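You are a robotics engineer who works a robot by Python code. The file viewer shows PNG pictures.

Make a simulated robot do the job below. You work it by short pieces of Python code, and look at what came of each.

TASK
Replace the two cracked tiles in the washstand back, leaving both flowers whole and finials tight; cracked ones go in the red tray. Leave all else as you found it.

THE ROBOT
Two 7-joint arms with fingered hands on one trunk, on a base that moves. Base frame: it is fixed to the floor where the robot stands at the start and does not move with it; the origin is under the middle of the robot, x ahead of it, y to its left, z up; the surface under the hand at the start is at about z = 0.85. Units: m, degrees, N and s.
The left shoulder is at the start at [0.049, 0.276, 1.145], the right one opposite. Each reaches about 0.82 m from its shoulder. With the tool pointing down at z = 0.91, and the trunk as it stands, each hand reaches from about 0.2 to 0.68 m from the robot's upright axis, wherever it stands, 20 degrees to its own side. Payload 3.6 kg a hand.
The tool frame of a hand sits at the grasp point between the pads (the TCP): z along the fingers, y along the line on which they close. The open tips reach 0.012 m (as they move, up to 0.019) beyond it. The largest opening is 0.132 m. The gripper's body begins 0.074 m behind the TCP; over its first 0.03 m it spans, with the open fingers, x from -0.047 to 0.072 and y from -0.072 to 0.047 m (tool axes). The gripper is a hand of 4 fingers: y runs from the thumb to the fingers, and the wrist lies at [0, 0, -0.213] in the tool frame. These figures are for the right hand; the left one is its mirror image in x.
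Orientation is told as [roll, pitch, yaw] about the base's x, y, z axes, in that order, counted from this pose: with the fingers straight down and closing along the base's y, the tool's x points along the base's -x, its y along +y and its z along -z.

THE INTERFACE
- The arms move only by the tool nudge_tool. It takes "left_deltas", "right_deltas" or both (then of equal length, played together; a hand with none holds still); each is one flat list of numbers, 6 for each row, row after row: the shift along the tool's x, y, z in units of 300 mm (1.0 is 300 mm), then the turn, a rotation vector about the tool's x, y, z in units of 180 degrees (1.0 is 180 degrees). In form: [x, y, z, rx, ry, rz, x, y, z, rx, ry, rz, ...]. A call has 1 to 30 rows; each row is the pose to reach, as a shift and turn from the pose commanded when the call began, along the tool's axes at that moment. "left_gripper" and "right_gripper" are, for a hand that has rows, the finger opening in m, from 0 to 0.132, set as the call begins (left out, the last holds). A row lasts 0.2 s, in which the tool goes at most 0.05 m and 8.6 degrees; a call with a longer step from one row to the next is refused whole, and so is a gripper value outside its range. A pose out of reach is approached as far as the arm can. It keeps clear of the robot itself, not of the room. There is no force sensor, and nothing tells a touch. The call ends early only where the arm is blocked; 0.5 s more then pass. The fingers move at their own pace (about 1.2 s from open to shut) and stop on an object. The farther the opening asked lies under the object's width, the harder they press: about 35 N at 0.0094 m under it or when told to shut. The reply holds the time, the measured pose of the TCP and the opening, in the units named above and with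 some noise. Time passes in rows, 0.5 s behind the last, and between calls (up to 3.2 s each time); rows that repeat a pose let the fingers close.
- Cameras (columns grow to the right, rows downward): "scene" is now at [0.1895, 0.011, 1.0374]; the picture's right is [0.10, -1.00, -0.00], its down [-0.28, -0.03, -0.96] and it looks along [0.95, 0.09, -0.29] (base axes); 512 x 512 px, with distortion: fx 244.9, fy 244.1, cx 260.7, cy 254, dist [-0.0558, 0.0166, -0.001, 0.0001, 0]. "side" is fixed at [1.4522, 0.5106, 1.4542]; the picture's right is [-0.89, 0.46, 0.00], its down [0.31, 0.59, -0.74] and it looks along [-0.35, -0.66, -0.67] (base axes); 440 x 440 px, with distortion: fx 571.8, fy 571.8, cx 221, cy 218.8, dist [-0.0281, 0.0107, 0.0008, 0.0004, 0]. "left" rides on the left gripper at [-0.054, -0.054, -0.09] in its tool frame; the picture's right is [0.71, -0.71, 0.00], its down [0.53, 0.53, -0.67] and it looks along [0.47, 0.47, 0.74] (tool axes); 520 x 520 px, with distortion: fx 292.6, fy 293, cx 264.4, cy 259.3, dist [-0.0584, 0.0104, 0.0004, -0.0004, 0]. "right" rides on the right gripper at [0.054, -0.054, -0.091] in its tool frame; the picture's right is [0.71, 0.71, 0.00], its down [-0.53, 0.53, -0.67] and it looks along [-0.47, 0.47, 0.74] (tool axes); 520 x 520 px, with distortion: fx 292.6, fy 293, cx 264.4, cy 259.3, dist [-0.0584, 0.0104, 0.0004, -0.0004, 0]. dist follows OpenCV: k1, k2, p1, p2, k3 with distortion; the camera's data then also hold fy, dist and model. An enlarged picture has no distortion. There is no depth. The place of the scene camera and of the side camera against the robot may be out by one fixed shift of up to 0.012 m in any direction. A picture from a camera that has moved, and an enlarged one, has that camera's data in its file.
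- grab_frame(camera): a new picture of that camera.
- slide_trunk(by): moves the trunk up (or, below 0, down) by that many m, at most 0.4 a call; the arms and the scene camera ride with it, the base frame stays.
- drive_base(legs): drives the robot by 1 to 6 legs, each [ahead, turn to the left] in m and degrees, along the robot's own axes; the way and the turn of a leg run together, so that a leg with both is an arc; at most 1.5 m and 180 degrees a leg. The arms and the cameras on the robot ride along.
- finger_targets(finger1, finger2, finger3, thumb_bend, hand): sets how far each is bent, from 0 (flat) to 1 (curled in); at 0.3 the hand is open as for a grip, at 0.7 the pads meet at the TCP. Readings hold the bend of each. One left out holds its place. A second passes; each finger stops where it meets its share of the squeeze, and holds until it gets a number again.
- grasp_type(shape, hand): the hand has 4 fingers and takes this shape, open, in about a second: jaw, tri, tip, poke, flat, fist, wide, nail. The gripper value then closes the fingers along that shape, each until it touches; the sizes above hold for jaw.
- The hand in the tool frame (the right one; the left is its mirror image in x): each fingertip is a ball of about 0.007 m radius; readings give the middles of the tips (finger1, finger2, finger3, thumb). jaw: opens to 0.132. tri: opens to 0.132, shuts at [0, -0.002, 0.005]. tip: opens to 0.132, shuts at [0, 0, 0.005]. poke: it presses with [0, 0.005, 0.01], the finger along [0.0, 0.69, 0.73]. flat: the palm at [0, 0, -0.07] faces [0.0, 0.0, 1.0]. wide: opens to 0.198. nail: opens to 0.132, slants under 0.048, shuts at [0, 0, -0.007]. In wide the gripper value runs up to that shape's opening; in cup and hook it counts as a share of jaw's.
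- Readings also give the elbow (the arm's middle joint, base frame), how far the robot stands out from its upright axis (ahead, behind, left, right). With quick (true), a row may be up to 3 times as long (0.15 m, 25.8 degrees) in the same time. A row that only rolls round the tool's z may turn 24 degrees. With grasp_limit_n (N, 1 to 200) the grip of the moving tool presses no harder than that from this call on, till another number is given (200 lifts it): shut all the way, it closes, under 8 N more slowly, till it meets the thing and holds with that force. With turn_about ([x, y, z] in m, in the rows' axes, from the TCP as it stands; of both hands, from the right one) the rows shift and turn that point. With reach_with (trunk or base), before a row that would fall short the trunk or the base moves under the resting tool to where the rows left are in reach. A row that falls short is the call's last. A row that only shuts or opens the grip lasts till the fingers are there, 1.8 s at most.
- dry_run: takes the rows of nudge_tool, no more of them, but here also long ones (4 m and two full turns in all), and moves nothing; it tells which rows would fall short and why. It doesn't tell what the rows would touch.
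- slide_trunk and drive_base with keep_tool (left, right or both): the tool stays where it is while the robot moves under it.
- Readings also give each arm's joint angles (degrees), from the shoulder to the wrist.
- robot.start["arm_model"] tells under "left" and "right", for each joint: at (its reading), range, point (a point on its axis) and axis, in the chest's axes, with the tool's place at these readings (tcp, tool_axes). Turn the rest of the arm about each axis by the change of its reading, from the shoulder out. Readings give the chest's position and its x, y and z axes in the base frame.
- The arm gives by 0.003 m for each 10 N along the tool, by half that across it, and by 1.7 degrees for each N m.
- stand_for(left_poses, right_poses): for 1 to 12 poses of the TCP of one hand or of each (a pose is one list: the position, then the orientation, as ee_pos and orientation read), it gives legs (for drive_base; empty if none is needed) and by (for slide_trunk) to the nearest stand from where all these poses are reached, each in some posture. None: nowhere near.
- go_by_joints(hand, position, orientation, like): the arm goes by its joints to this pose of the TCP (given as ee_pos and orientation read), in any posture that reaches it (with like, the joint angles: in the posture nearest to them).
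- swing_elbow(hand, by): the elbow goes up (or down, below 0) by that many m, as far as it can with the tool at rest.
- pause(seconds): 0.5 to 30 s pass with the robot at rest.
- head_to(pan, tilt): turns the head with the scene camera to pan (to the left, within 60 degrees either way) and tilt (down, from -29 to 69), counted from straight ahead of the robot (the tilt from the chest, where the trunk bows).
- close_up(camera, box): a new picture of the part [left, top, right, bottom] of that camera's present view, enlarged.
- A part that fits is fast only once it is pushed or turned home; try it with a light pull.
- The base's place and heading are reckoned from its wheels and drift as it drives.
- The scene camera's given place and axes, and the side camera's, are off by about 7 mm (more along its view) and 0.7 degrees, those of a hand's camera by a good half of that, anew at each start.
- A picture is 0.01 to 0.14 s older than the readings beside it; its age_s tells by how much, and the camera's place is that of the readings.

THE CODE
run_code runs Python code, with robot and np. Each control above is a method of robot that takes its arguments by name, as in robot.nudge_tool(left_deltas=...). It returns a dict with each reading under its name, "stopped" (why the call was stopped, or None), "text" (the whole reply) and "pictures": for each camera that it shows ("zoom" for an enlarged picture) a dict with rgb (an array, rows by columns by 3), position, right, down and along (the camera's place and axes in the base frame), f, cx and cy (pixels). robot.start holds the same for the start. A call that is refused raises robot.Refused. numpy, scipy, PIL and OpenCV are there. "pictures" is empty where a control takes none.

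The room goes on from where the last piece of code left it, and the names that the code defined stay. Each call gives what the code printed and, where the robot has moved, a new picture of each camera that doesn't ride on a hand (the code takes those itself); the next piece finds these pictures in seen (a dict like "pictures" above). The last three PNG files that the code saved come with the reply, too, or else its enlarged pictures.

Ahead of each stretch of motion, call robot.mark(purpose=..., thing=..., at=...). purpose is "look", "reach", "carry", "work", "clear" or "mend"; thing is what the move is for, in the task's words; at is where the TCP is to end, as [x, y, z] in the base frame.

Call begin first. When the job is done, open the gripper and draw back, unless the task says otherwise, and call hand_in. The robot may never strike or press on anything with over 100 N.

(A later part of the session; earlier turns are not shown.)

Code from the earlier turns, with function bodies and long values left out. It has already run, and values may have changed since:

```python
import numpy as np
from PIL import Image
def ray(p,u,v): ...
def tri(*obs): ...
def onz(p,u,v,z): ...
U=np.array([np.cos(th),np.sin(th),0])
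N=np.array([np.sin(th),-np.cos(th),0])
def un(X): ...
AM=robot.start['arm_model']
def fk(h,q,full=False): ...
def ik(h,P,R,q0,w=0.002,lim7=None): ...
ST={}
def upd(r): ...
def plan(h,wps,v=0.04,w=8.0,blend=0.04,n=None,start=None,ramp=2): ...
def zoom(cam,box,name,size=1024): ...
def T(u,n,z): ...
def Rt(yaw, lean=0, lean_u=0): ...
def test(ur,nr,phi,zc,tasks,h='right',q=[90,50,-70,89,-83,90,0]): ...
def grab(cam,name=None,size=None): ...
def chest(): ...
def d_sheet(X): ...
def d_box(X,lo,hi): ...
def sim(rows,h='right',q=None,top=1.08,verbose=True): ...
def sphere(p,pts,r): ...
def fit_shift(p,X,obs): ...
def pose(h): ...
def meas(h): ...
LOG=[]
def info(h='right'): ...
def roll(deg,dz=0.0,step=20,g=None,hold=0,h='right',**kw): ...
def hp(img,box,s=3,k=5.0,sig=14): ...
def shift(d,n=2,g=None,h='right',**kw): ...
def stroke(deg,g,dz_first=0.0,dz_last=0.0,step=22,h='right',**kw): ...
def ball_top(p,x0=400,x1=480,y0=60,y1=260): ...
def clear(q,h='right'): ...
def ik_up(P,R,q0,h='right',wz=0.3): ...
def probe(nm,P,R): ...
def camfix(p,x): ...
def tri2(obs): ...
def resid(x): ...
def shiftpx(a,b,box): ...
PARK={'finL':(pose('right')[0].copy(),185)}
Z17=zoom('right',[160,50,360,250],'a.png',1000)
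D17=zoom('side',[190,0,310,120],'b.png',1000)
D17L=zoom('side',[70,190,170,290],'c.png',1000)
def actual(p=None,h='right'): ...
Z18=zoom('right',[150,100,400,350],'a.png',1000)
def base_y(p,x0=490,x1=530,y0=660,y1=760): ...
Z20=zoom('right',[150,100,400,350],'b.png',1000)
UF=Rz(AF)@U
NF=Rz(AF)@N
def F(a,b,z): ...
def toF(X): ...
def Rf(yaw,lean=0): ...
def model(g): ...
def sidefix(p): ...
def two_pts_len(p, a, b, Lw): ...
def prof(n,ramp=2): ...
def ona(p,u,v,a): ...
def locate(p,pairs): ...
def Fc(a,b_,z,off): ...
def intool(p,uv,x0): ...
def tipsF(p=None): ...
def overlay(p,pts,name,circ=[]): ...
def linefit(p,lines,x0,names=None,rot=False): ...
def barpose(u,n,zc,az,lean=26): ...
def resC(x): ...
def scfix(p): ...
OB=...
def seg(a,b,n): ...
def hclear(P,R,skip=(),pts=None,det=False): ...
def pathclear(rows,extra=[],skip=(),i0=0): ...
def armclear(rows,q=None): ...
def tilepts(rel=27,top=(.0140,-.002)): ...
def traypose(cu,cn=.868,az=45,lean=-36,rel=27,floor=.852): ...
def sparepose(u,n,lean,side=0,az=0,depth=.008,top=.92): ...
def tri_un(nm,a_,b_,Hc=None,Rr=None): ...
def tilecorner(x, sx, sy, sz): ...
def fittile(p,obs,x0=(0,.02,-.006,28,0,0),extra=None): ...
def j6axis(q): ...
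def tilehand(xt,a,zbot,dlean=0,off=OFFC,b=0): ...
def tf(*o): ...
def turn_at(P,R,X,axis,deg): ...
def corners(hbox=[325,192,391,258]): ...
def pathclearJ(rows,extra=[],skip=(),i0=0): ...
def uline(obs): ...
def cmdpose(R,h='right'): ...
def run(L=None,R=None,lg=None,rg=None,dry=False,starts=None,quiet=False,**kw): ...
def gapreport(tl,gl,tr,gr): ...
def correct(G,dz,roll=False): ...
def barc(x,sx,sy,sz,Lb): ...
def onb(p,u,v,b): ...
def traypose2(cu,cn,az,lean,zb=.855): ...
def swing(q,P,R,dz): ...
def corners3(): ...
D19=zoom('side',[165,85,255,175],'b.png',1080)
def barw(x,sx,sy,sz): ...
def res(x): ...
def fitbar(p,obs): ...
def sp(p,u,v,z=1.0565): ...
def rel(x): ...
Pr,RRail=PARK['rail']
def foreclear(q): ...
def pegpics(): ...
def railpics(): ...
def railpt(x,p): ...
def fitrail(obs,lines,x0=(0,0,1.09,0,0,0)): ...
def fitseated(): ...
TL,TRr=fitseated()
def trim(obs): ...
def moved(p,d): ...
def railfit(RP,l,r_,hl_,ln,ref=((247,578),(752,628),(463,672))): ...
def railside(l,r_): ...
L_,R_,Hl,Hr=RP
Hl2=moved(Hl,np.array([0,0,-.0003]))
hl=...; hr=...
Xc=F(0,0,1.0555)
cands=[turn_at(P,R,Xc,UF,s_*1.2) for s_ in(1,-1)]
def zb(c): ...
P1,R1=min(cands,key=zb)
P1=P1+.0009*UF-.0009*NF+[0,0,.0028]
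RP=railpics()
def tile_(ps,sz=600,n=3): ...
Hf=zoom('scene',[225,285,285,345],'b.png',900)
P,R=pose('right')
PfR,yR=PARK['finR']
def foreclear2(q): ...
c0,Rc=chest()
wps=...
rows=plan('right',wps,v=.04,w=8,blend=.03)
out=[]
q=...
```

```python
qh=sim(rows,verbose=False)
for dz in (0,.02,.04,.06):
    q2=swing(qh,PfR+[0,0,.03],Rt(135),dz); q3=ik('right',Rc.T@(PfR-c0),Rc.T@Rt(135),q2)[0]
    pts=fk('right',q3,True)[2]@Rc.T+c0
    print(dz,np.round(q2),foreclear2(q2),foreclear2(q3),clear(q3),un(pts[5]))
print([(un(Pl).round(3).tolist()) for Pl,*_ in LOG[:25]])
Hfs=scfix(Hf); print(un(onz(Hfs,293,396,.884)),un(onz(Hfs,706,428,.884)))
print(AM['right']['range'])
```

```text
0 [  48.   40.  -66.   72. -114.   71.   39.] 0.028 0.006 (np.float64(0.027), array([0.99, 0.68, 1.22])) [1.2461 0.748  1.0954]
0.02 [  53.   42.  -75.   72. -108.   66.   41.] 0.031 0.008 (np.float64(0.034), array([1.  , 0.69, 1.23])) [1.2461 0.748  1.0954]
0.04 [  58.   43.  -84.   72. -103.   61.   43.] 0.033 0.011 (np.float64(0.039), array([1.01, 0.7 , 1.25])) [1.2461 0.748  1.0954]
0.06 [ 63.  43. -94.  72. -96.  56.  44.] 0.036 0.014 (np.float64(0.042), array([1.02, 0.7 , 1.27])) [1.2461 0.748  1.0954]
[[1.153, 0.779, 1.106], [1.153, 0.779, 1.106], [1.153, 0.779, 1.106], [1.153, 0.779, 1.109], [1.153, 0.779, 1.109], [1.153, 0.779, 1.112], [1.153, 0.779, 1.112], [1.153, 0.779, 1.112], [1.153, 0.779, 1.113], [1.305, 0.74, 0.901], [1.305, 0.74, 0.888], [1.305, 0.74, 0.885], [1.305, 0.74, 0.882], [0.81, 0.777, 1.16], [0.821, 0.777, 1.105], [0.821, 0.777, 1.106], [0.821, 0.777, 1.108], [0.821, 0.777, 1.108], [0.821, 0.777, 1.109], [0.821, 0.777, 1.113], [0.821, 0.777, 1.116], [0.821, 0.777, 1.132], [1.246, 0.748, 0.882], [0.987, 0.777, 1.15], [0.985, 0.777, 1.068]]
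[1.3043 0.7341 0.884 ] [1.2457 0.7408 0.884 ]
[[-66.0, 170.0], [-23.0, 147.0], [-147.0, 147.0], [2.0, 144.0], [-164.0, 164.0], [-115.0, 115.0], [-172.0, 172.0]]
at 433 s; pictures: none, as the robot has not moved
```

```python
P,R=pose('right')
first=[(P+[0,0,z],R) for z in (.008,.028)]
wps=[(P+[0,0,.10],RRail),(T(1.12,.777,1.165),Rt(75)),(T(1.262,.75,1.13),Rt(120)),(PfR+[0,0,.10]+.004*U,Rt(135)),(PfR+[0,0,.033],Rt(135))]
rows=first+plan('right',wps,v=.04,w=8,blend=.03,start=first[-1])
r=run(R=rows,dry=True)
if 'every row is in reach' in r:
    run(R=rows[:3],quiet=True)
    robot.mark(purpose='reach',thing='right finial',at=[float(x) for x in PfR])
    run(R=rows[3:],rg=.044,quiet=True,grasp_limit_n=20)
    r=upd(robot.swing_elbow(hand='right',by=.04)); print(r['stopped'])
    info(); c0,Rc=chest(); print(foreclear2(ST['right_joint angles']))
    A40=zoom('right',[150,100,400,350],'a.png',1000); D40b=zoom('side',[0,150,290,440],'b.png',1000); H40=zoom('scene',[200,180,350,330],'c.png',1000)
```

```text
21 rows: every row is in reach
None
 cmd [1.246  0.748  0.9155] meas-cmd [-0.0014  0.0014  0.0016] cam in cmd tool [ 0.055  -0.0541 -0.0917] along [-0.4748  0.4642  0.7477] right [0.702  0.7121 0.0036]
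 tips [[0.0292, 0.0002, 0.0047], [0.0005, 0.0279, 0.0045], [-0.0288, -0.0002, 0.0055], [0.0002, -0.029, 0.0045]] open 0.0436 j [59.7, 44.2, -86.5, 74.1, -101.3, 60.1, 44.4]
0.038
at 440 s; pictures: scene, side, a.png, b.png, c.png
```

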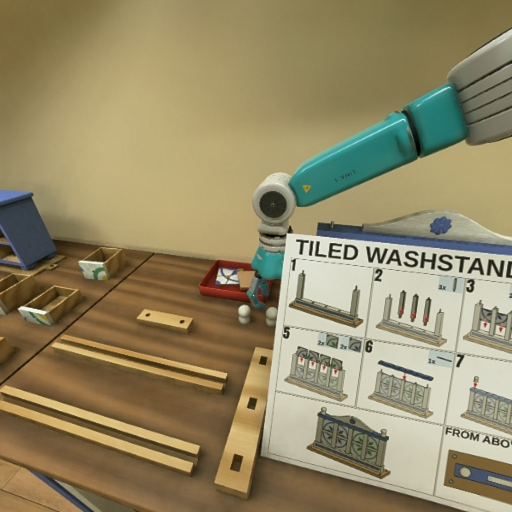

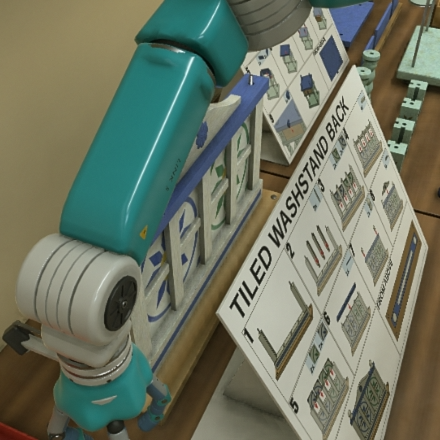

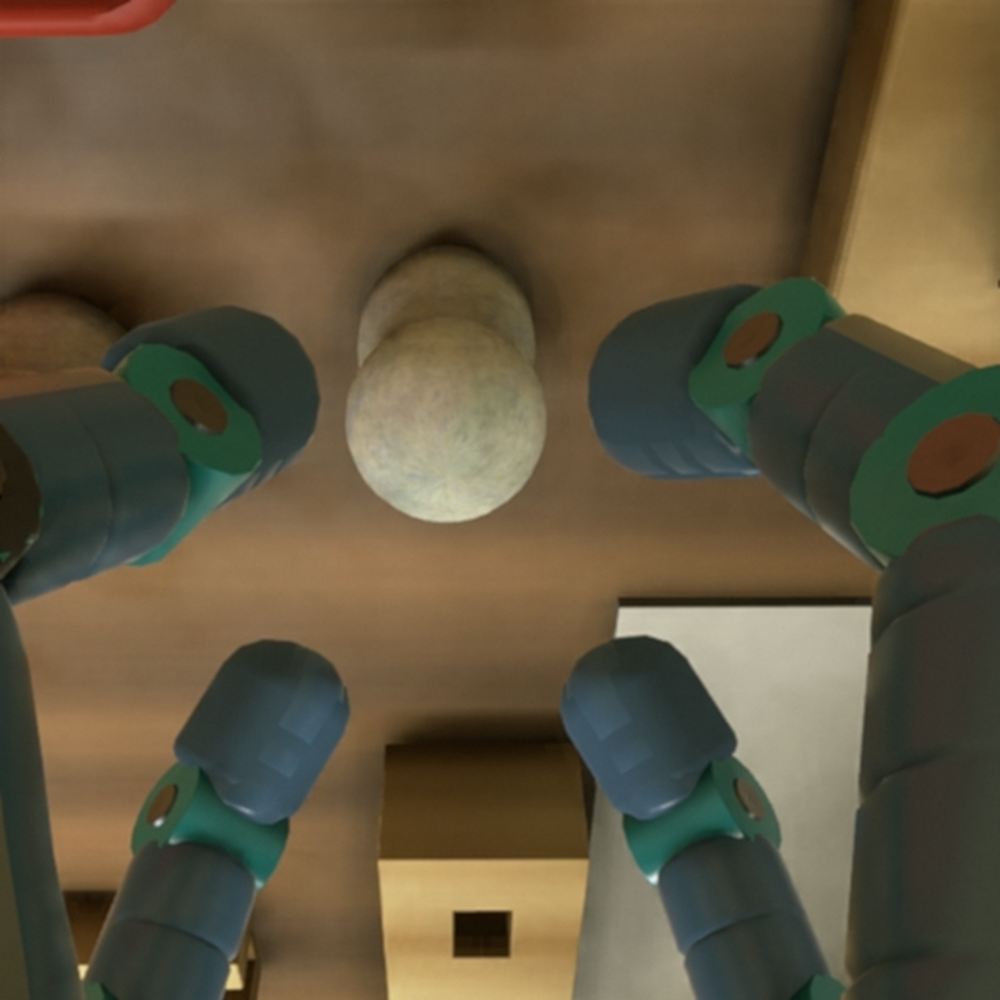

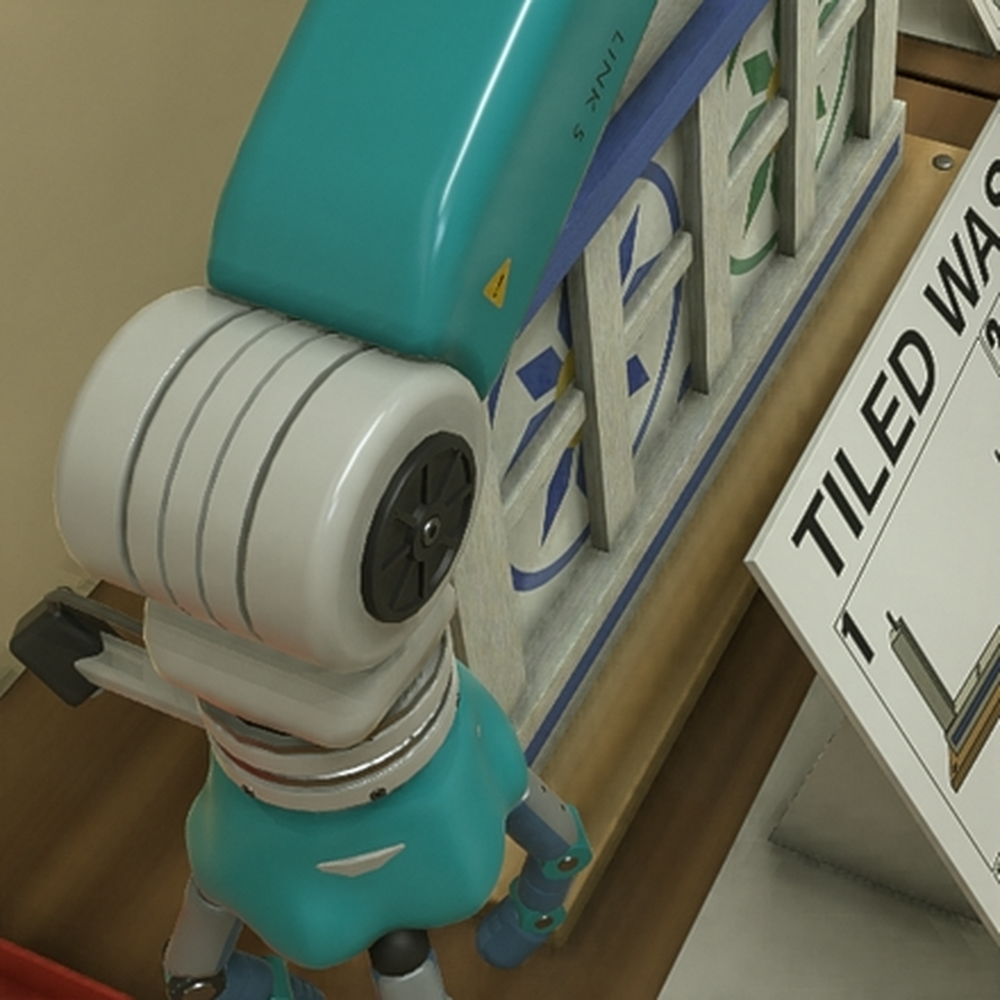

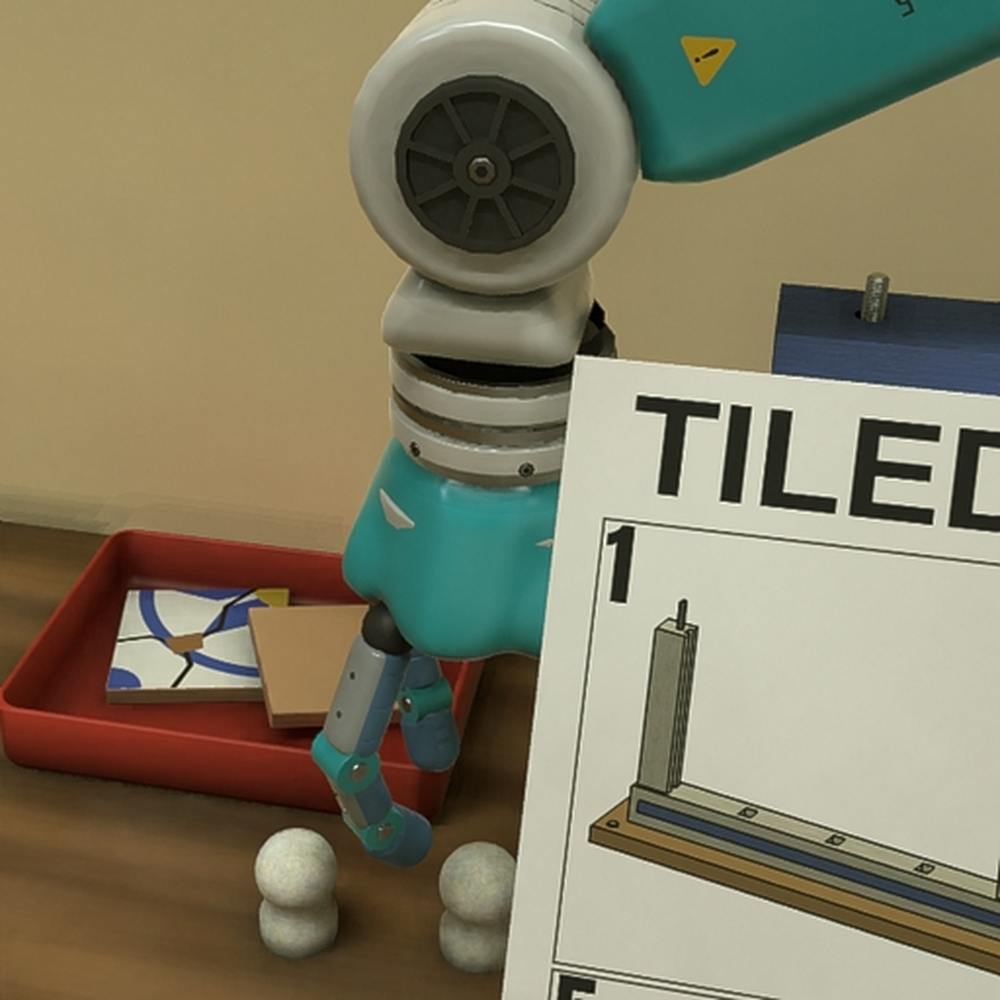

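```python
X,e=tri((A40,446,419),(Hfs,706,428)); print(un(X),e); Pa,Ra=actual(A40); print('TCP',un(Pa))
o,d=ray(A40,446,419); print('by size',un(o+d/np.linalg.norm(d)*.013*np.hypot(A40['f'],100)/100))
# where the ball sat in the hand when I took it off
o2,d2=ray(A40,455,561); t=Ra.T@(o2-Pa); dd=Ra.T@d2; s_=-(t[0]*dd[0]+t[1]*dd[1])/(dd[0]**2+dd[1]**2); print('in-hand ref',t+s_*dd)
```

```text
[1.2473 0.7481 0.8768] [0.0005, 0.0005]
TCP [1.2458 0.7492 0.9165]
by size [1.2478 0.7495 0.8794]
in-hand ref [-0.0005 -0.0005  0.0078]
at 440 s; pictures: none, as the robot has not moved
```

```python
Pg=T(1.2472,.7477,.8815); Rg=Rt(135)
run(R=plan('right',[(Pg,Rg)],v=.014),quiet=True)
run(R=[(Pg,Rg)],rg=0.0,quiet=True,grasp_limit_n=20); info(); print(foreclear2(ST['right_joint angles']))
A41=zoom('right',[150,100,400,350],'a.png',1000); H41=zoom('scene',[200,180,350,330],'c.png',1000)
```

```text
cmd [1.2472 0.7477 0.8815] meas-cmd [-0.0003  0.0011  0.0006] cam in cmd tool [ 0.0542 -0.0531 -0.091 ] along [-0.4755  0.4675  0.7452] right [0.703  0.7111 0.0025]
 tips [[0.017, -0.0003, 0.0051], [-0.0001, 0.017, 0.0051], [-0.0164, -0.0005, 0.0052], [-0.0001, -0.0158, 0.0055]] open 0.021 j [57.0, 39.9, -86.9, 67.3, -102.0, 57.4, 41.8]
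0.013
at 443 s; pictures: scene, side, a.png, c.png
```

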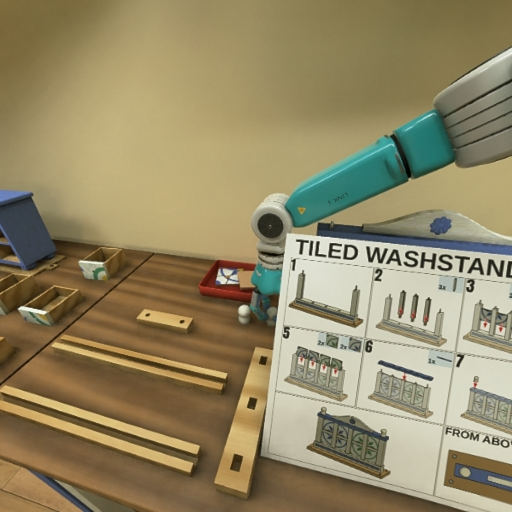

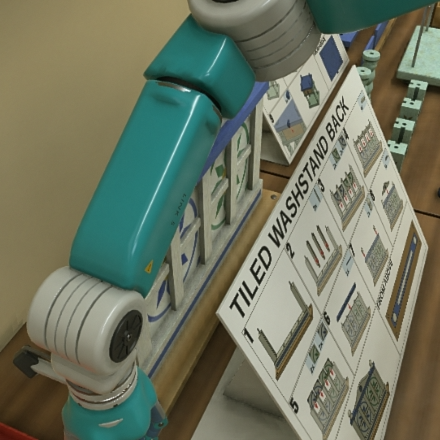

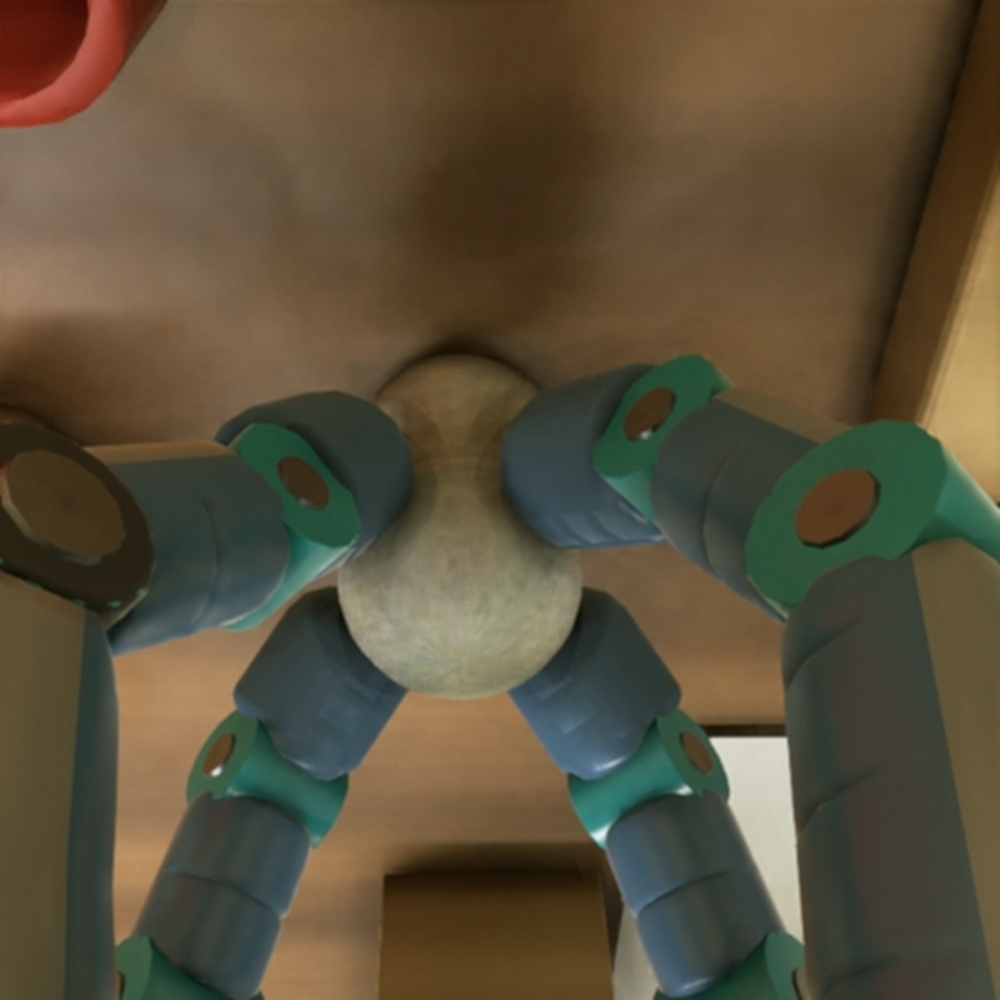

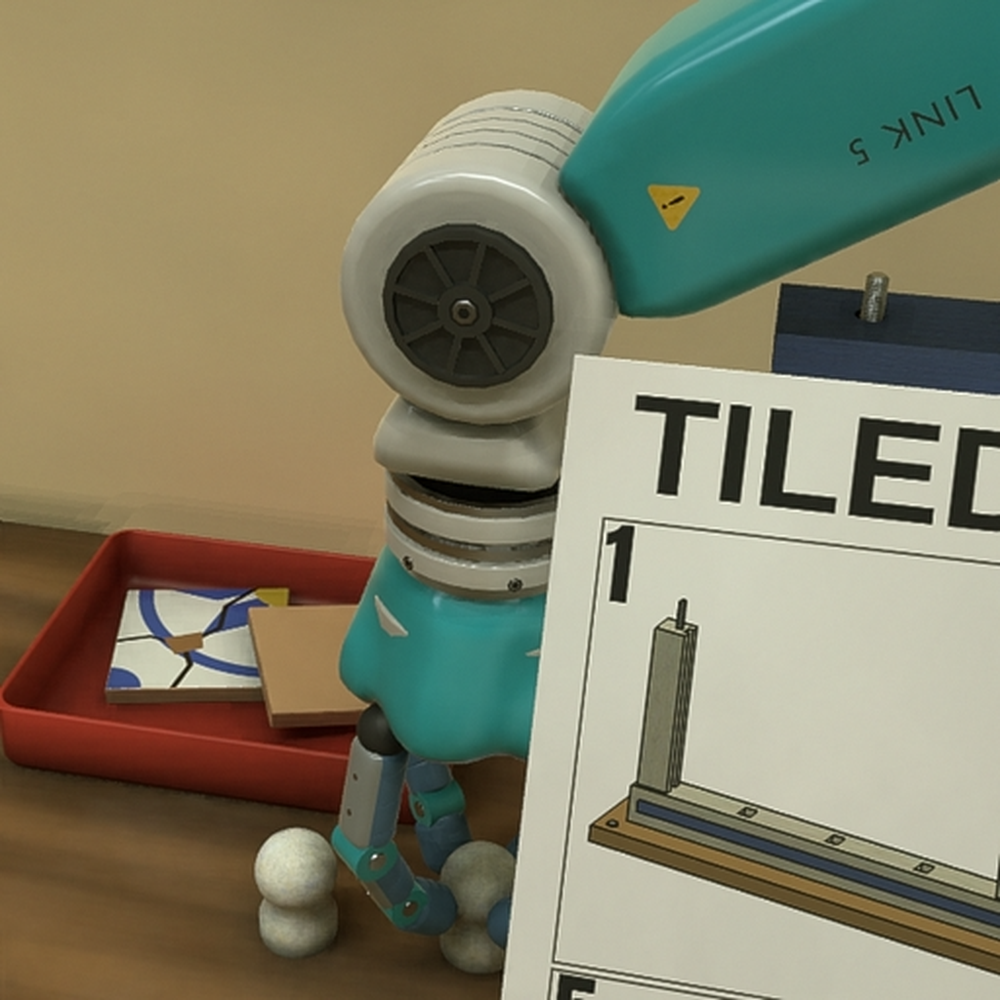

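```python
P,R=pose('right'); PS=T(.8209,.7766,1.1235); c0,Rc=chest()
def finpath(P,y0,y1,PS):
    ys=np.linspace(y0,y1,6)
    wps=[(P+[0,0,.06]+.004*U,Rt(y0)),(T(1.258,.752,1.06),Rt(y0+.1*(y1-y0))),(T(1.25,.76,1.19),Rt(y0+.3*(y1-y0))),(T(1.05,.777,1.195),Rt(y0+.62*(y1-y0))),(T(.83,.777,1.19),Rt(y0+.95*(y1-y0))),(PS+[0,0,.035],Rt(y1)),(PS+[0,0,.003],Rt(y1))]
    return plan('right',wps,v=.04,w=8.2,blend=.03)+[(PS,Rt(y1))]
rows=finpath(P,135,295,PS)
q=sim(rows); print(len(rows),pathclearJ(rows,extra=[(np.array([0,0,.022]),.013)],i0=2,skip=('finR',)))
r=run(R=rows,dry=True)
```

```text
end q [  61.  125.  -97.  115.  -77.   53. -164.] elbow [0.6864 0.5817 1.503 ] {'reach': (-0.0, 25), 'ang': (-0.0, 25), 'jmargin': (7.751, 23), 'fore-frame': (0.025, 0)}
26 {'toprail': (0.015, 25), 'frame': (0.004, 25), 'crestop': (0.016, 24)}
26 rows: every row is in reach
at 443 s; pictures: scene, side
```

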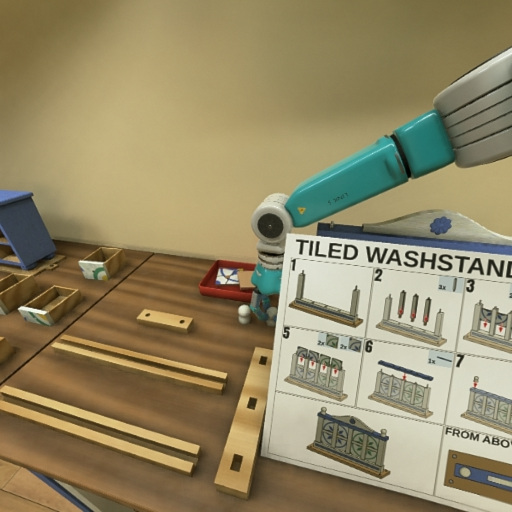

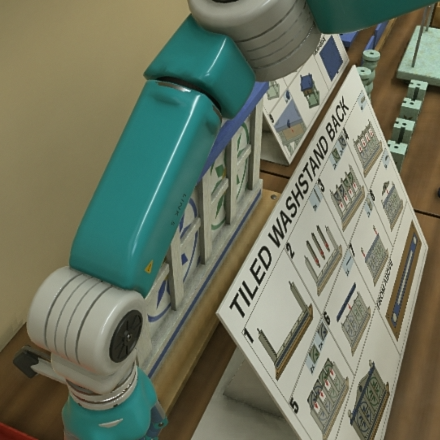

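```python
robot.mark(purpose='carry',thing='right finial',at=[float(x) for x in T(.8209,.7766,1.111)])
run(R=rows,quiet=True); info()
A42=zoom('right',[150,100,400,350],'a.png',1000); D42b=zoom('side',[215,25,285,95],'b.png',980)
```

```text
cmd [0.8209 0.7766 1.1235] meas-cmd [-0.0012 -0.0009  0.0003] cam in cmd tool [ 0.0551 -0.0541 -0.0895] along [-0.4754  0.4722  0.7423] right [ 0.7041  0.7101 -0.001 ]
 tips [[0.017, -0.0003, 0.0051], [-0.0001, 0.017, 0.0051], [-0.0161, -0.0001, 0.0033], [-0.0001, -0.0158, 0.0055]] open 0.0216 j [59.2, 125.4, -95.9, 116.0, -76.4, 53.1, -163.5]
at 448 s; pictures: scene, side, a.png, b.png
```

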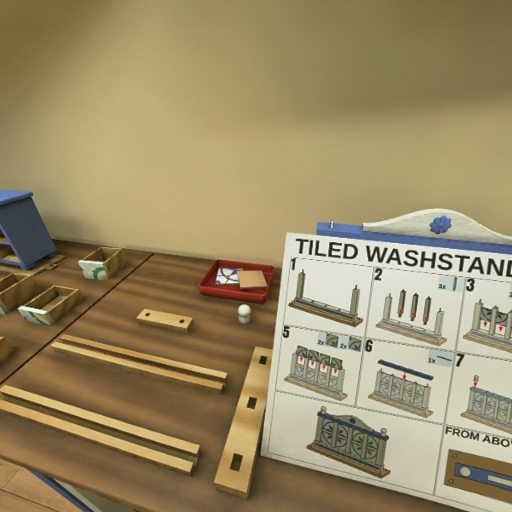

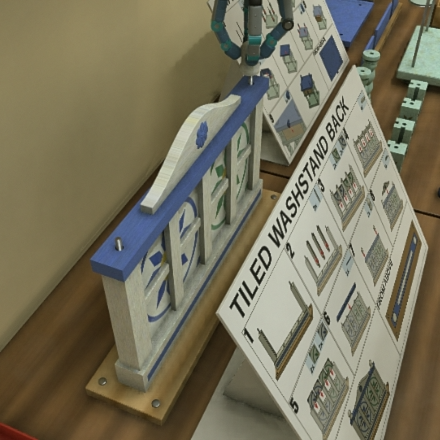

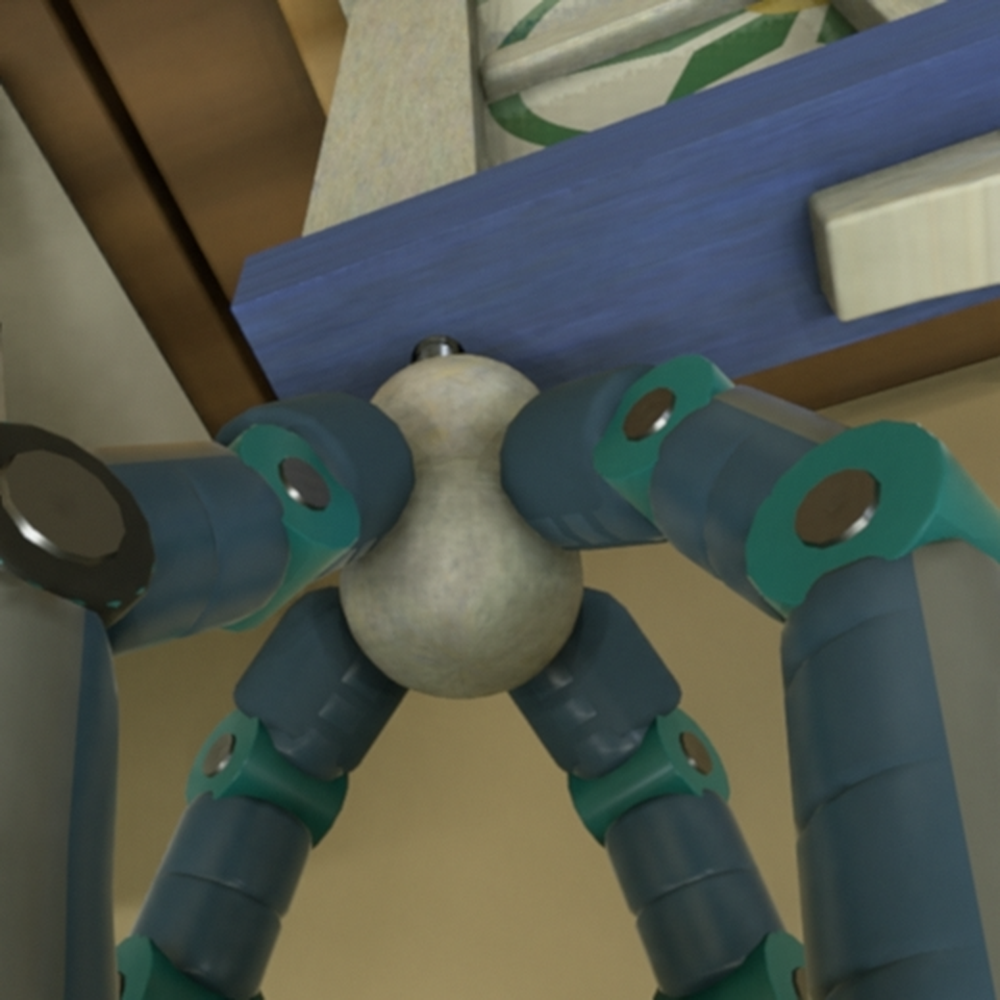

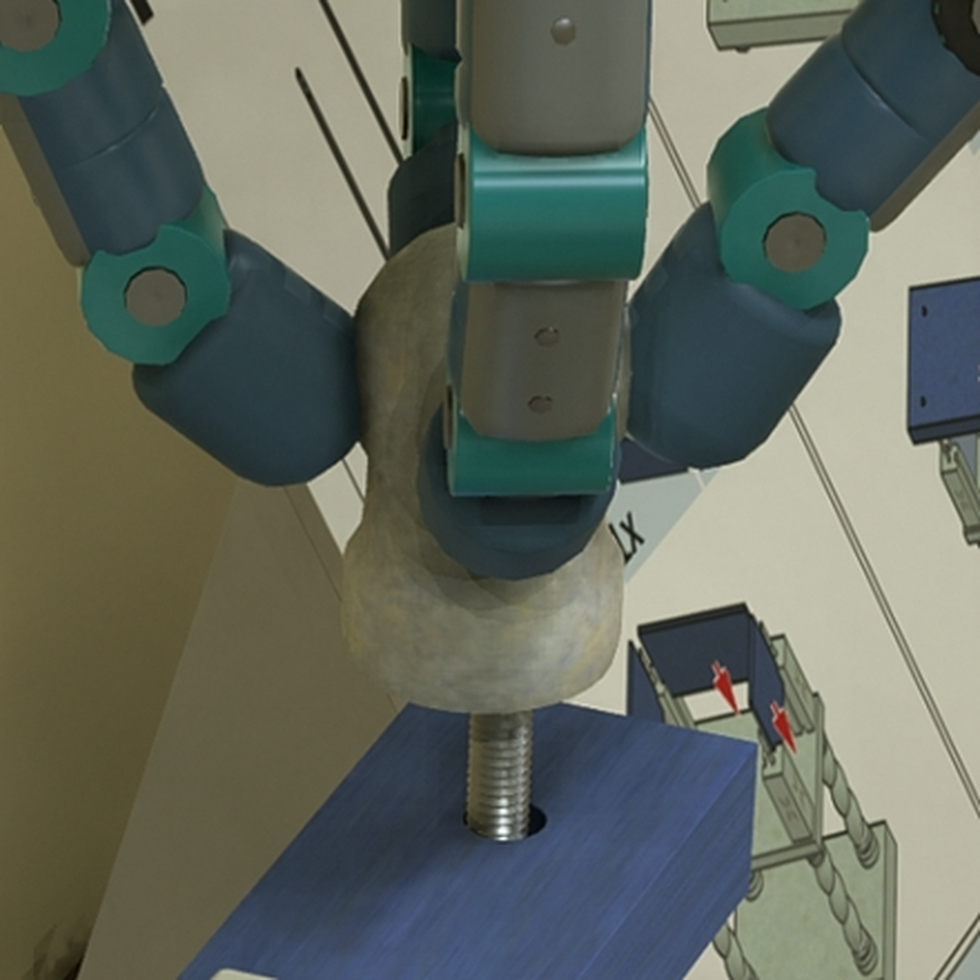

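```python
def vline(*obs):
    A=[];b_=[]
    for p,u,v in obs:
        o,d=ray(p,u,v); m=np.array([-d[1],d[0]]); m/=np.linalg.norm(m); A.append(m); b_.append(m@o[:2])
    X=np.linalg.lstsq(np.array(A),np.array(b_),rcond=None)[0]; return np.array([X[0],X[1],0]),np.degrees(np.arccos(abs(A[0]@A[1])))
Ds=sidefix(D42b)
Xs,ang=vline((Ds,499,800),(A42,437,350)); Xf,_=vline((Ds,483,600),(A42,457,420)); Xb,_=vline((Ds,492,350),(A42,461,576))
print(ang,'stud',un(Xs),'base',un(Xf),'ball',un(Xb)); print('base-stud mm',(un(Xf)-un(Xs))*1000,'ball-stud',(un(Xb)-un(Xs))*1000)
print('TCP',un(actual(A42)[0]))
o,d=ray(Ds,483,712); t=((Xf-o)[:2]@d[:2]-.0105*np.linalg.norm(d[:2]))/(d[:2]@d[:2]); print('base z',(o+t*d)[2])
```

```text
48.17076520037719 stud [0.8192 0.7747 0.    ] base [0.8216 0.7762 0.    ] ball [0.8221 0.7759 0.    ]
base-stud mm [2.4185 1.4156 0.    ] ball-stud [2.919  1.1873 0.    ]
TCP [0.8219 0.7765 1.1229]
base z 1.0891567386893615
at 448 s; pictures: none, as the robot has not moved
```

```python
P,R=pose('right'); P1=P-.0021*U-.0012*N
run(R=[(P1+[0,0,-.001],R),(P1+[0,0,-.003],R)],quiet=True)
A43=zoom('right',[225,150,305,230],'a.png',960); D43b=zoom('side',[215,25,285,95],'b.png',980)
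```

```text
at 449 s; pictures: scene, side, a.png, b.png
```

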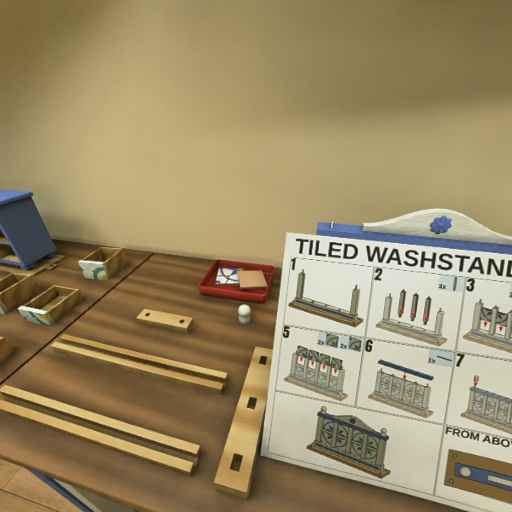

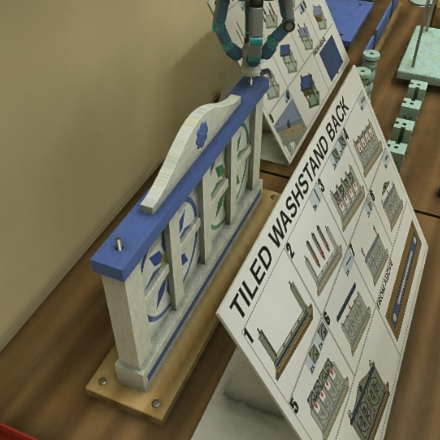

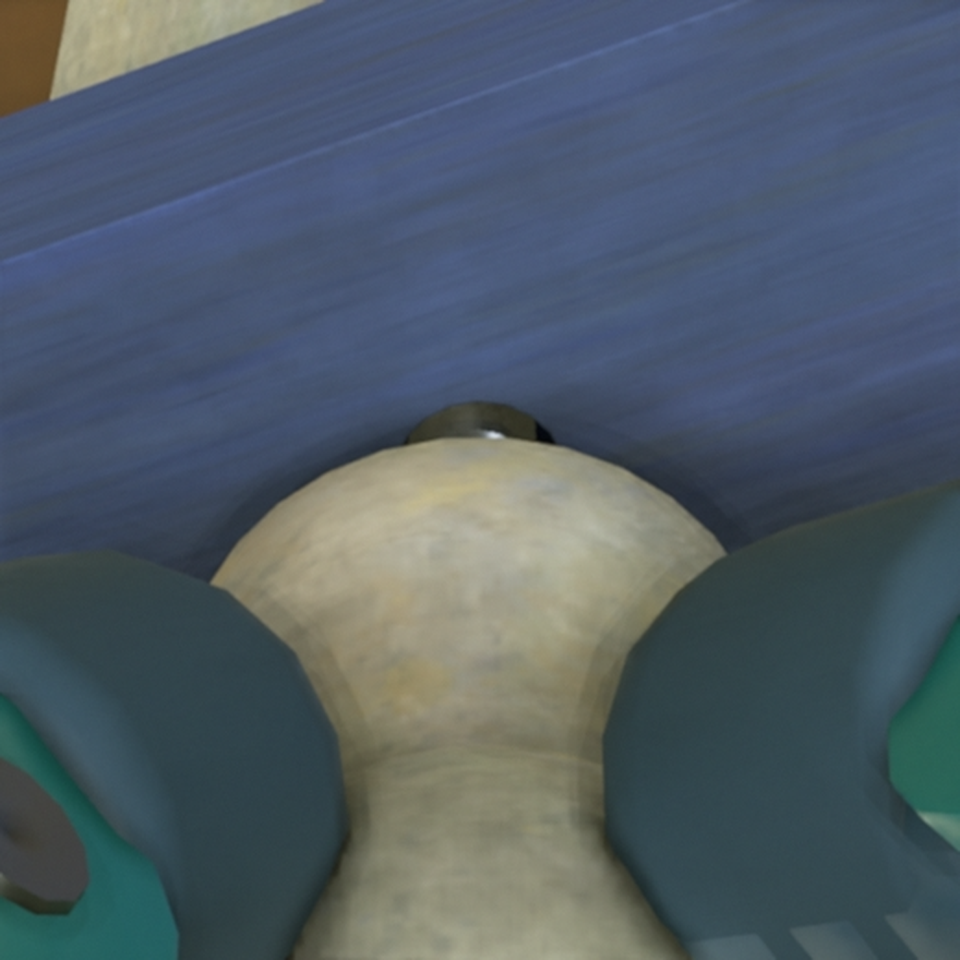

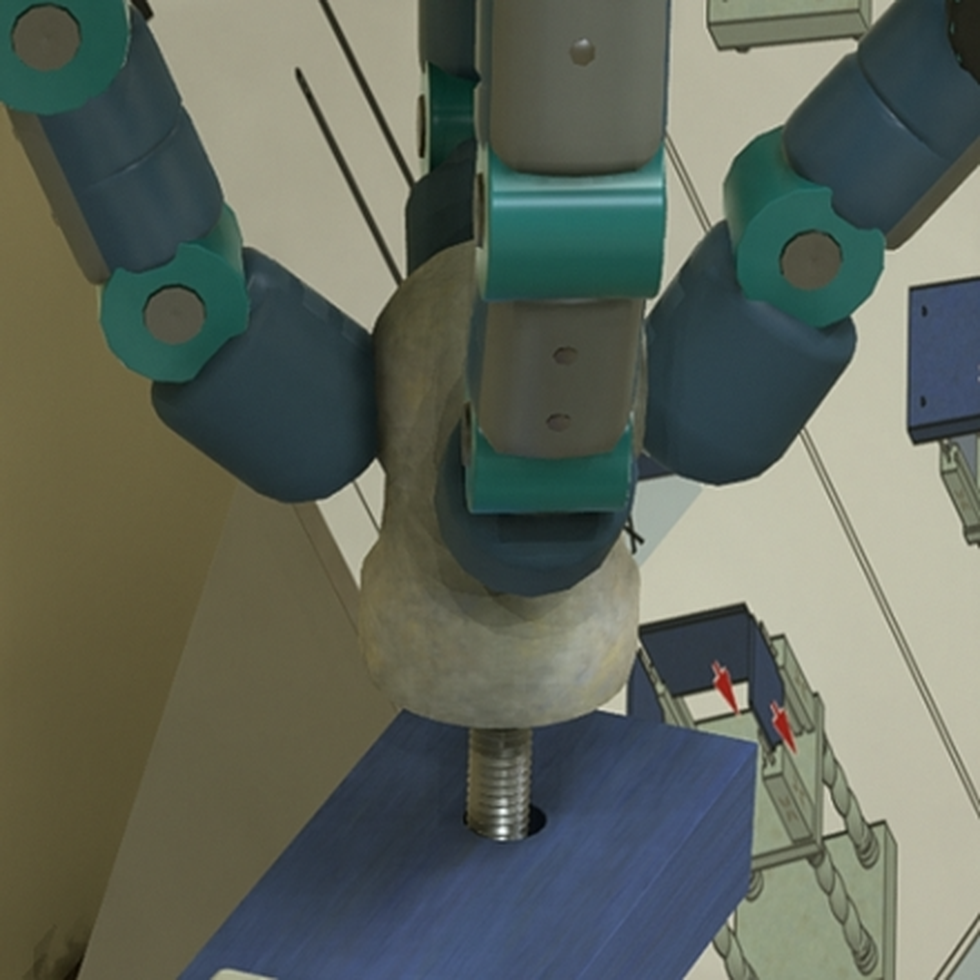

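```python
P,R=pose('right')
run(R=[(P+[0,0,-z],R) for z in (.002,.005,.0075,.009)],quiet=True); info()
A44=zoom('right',[150,100,400,350],'a.png',1000); D44=zoom('side',[215,25,285,95],'b.png',980)
```

```text
cmd [0.8188 0.7754 1.1115] meas-cmd [-0.0015 -0.002  -0.0007] cam in cmd tool [ 0.0544 -0.0562 -0.0886] along [-0.4745  0.4728  0.7425] right [ 0.7044  0.7098 -0.0019]
 tips [[0.017, -0.0003, 0.0051], [-0.0001, 0.017, 0.0051], [-0.0161, -0.0001, 0.0033], [-0.0001, -0.0158, 0.0055]] open 0.0216 j [58.1, 124.3, -97.2, 115.7, -77.1, 50.6, -163.4]
at 450 s; pictures: scene, side, a.png, b.png
```

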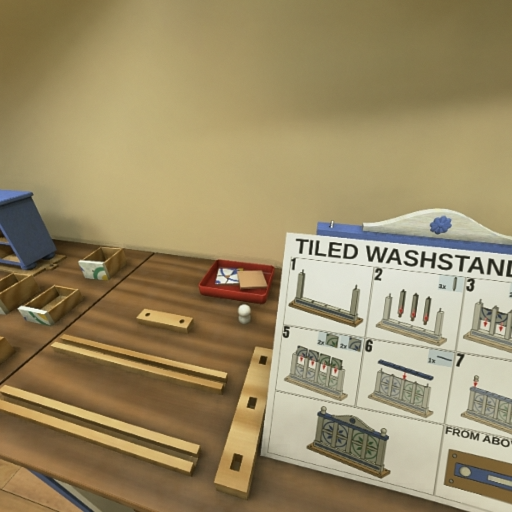

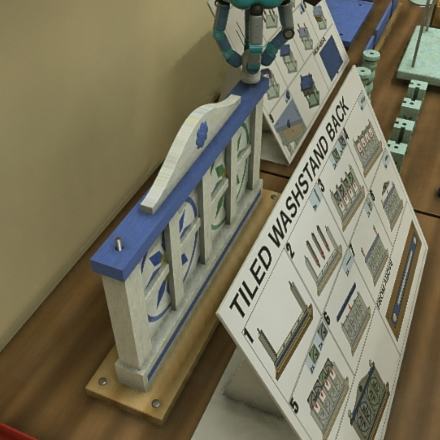

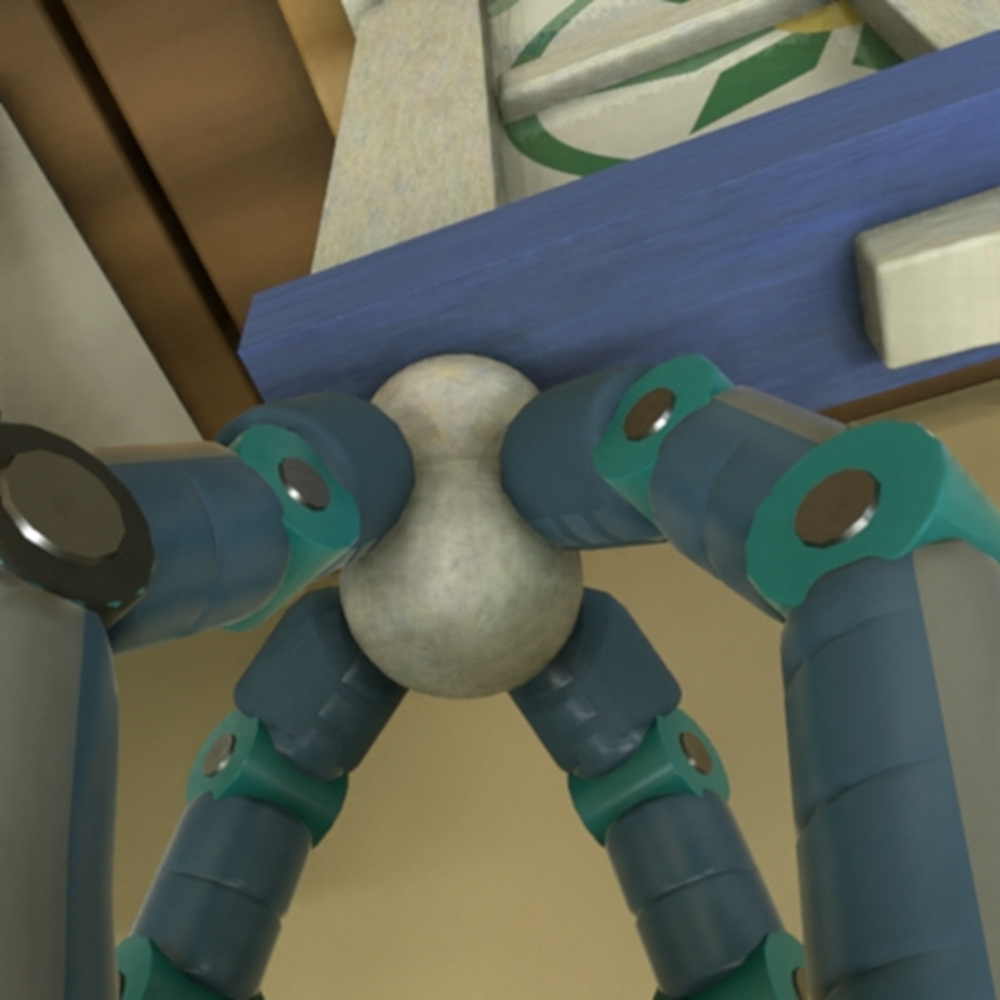

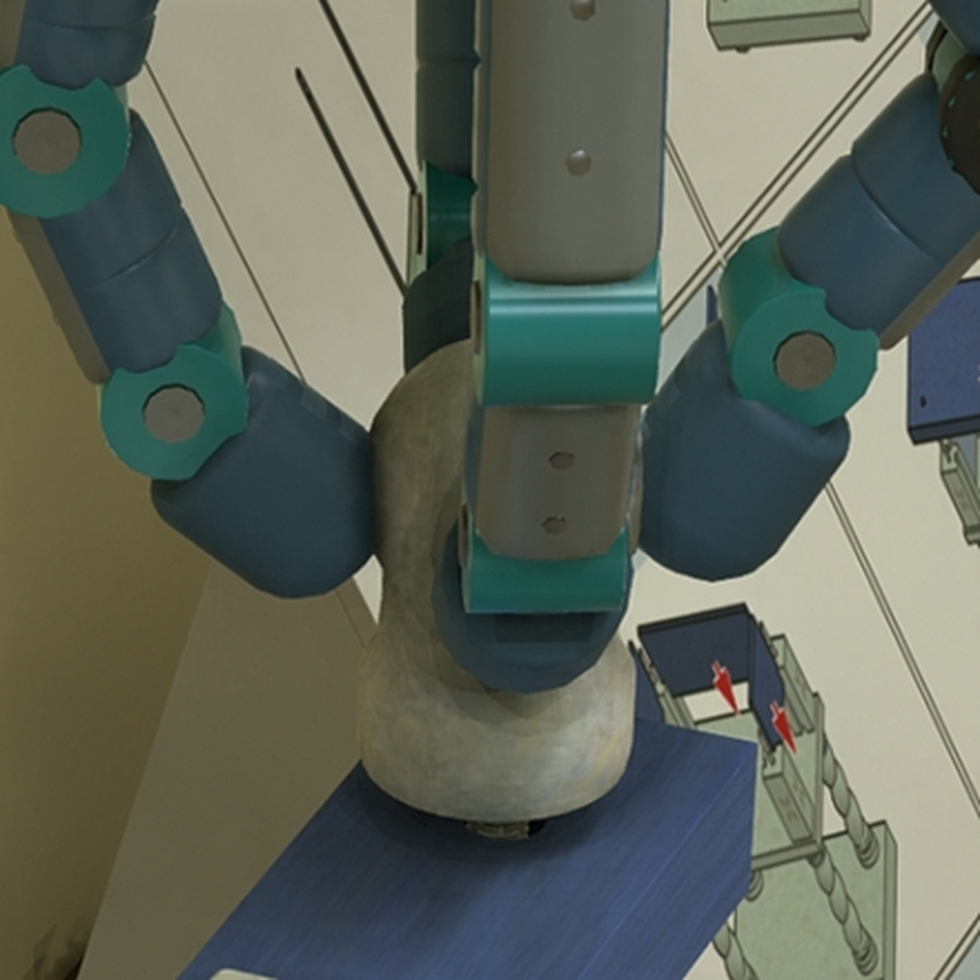

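```python
robot.mark(purpose='work',thing='right finial',at=[float(x) for x in T(.8188,.7754,1.105)])
shift([0,0,-.0024],n=2)
D45=zoom('side',[215,25,285,95],None,980)
r=stroke(-330,None); info()
A46=zoom('right',[150,100,400,350],'a.png',1000); D46=zoom('side',[215,25,285,95],None,980)
Image.fromarray(np.concatenate([D45['rgb'][300:,150:850],D46['rgb'][300:,150:850]],1)).save('b.png')
```

```text
cmd [0.8188 0.7754 1.1091] meas-cmd [-0.0012 -0.0012 -0.0009] cam in cmd tool [ 0.0541 -0.0564 -0.0896] along [-0.4782  0.473   0.74  ] right [0.7052 0.709  0.0025]
 tips [[0.0164, -0.0002, 0.004], [-0.0001, 0.017, 0.0051], [-0.0161, -0.0001, 0.0033], [-0.0001, -0.0158, 0.0055]] open 0.0216 j [44.8, 124.0, -86.8, 115.9, -74.5, 46.8, 166.0]
at 456 s; pictures: scene, side, a.png, b.png
```

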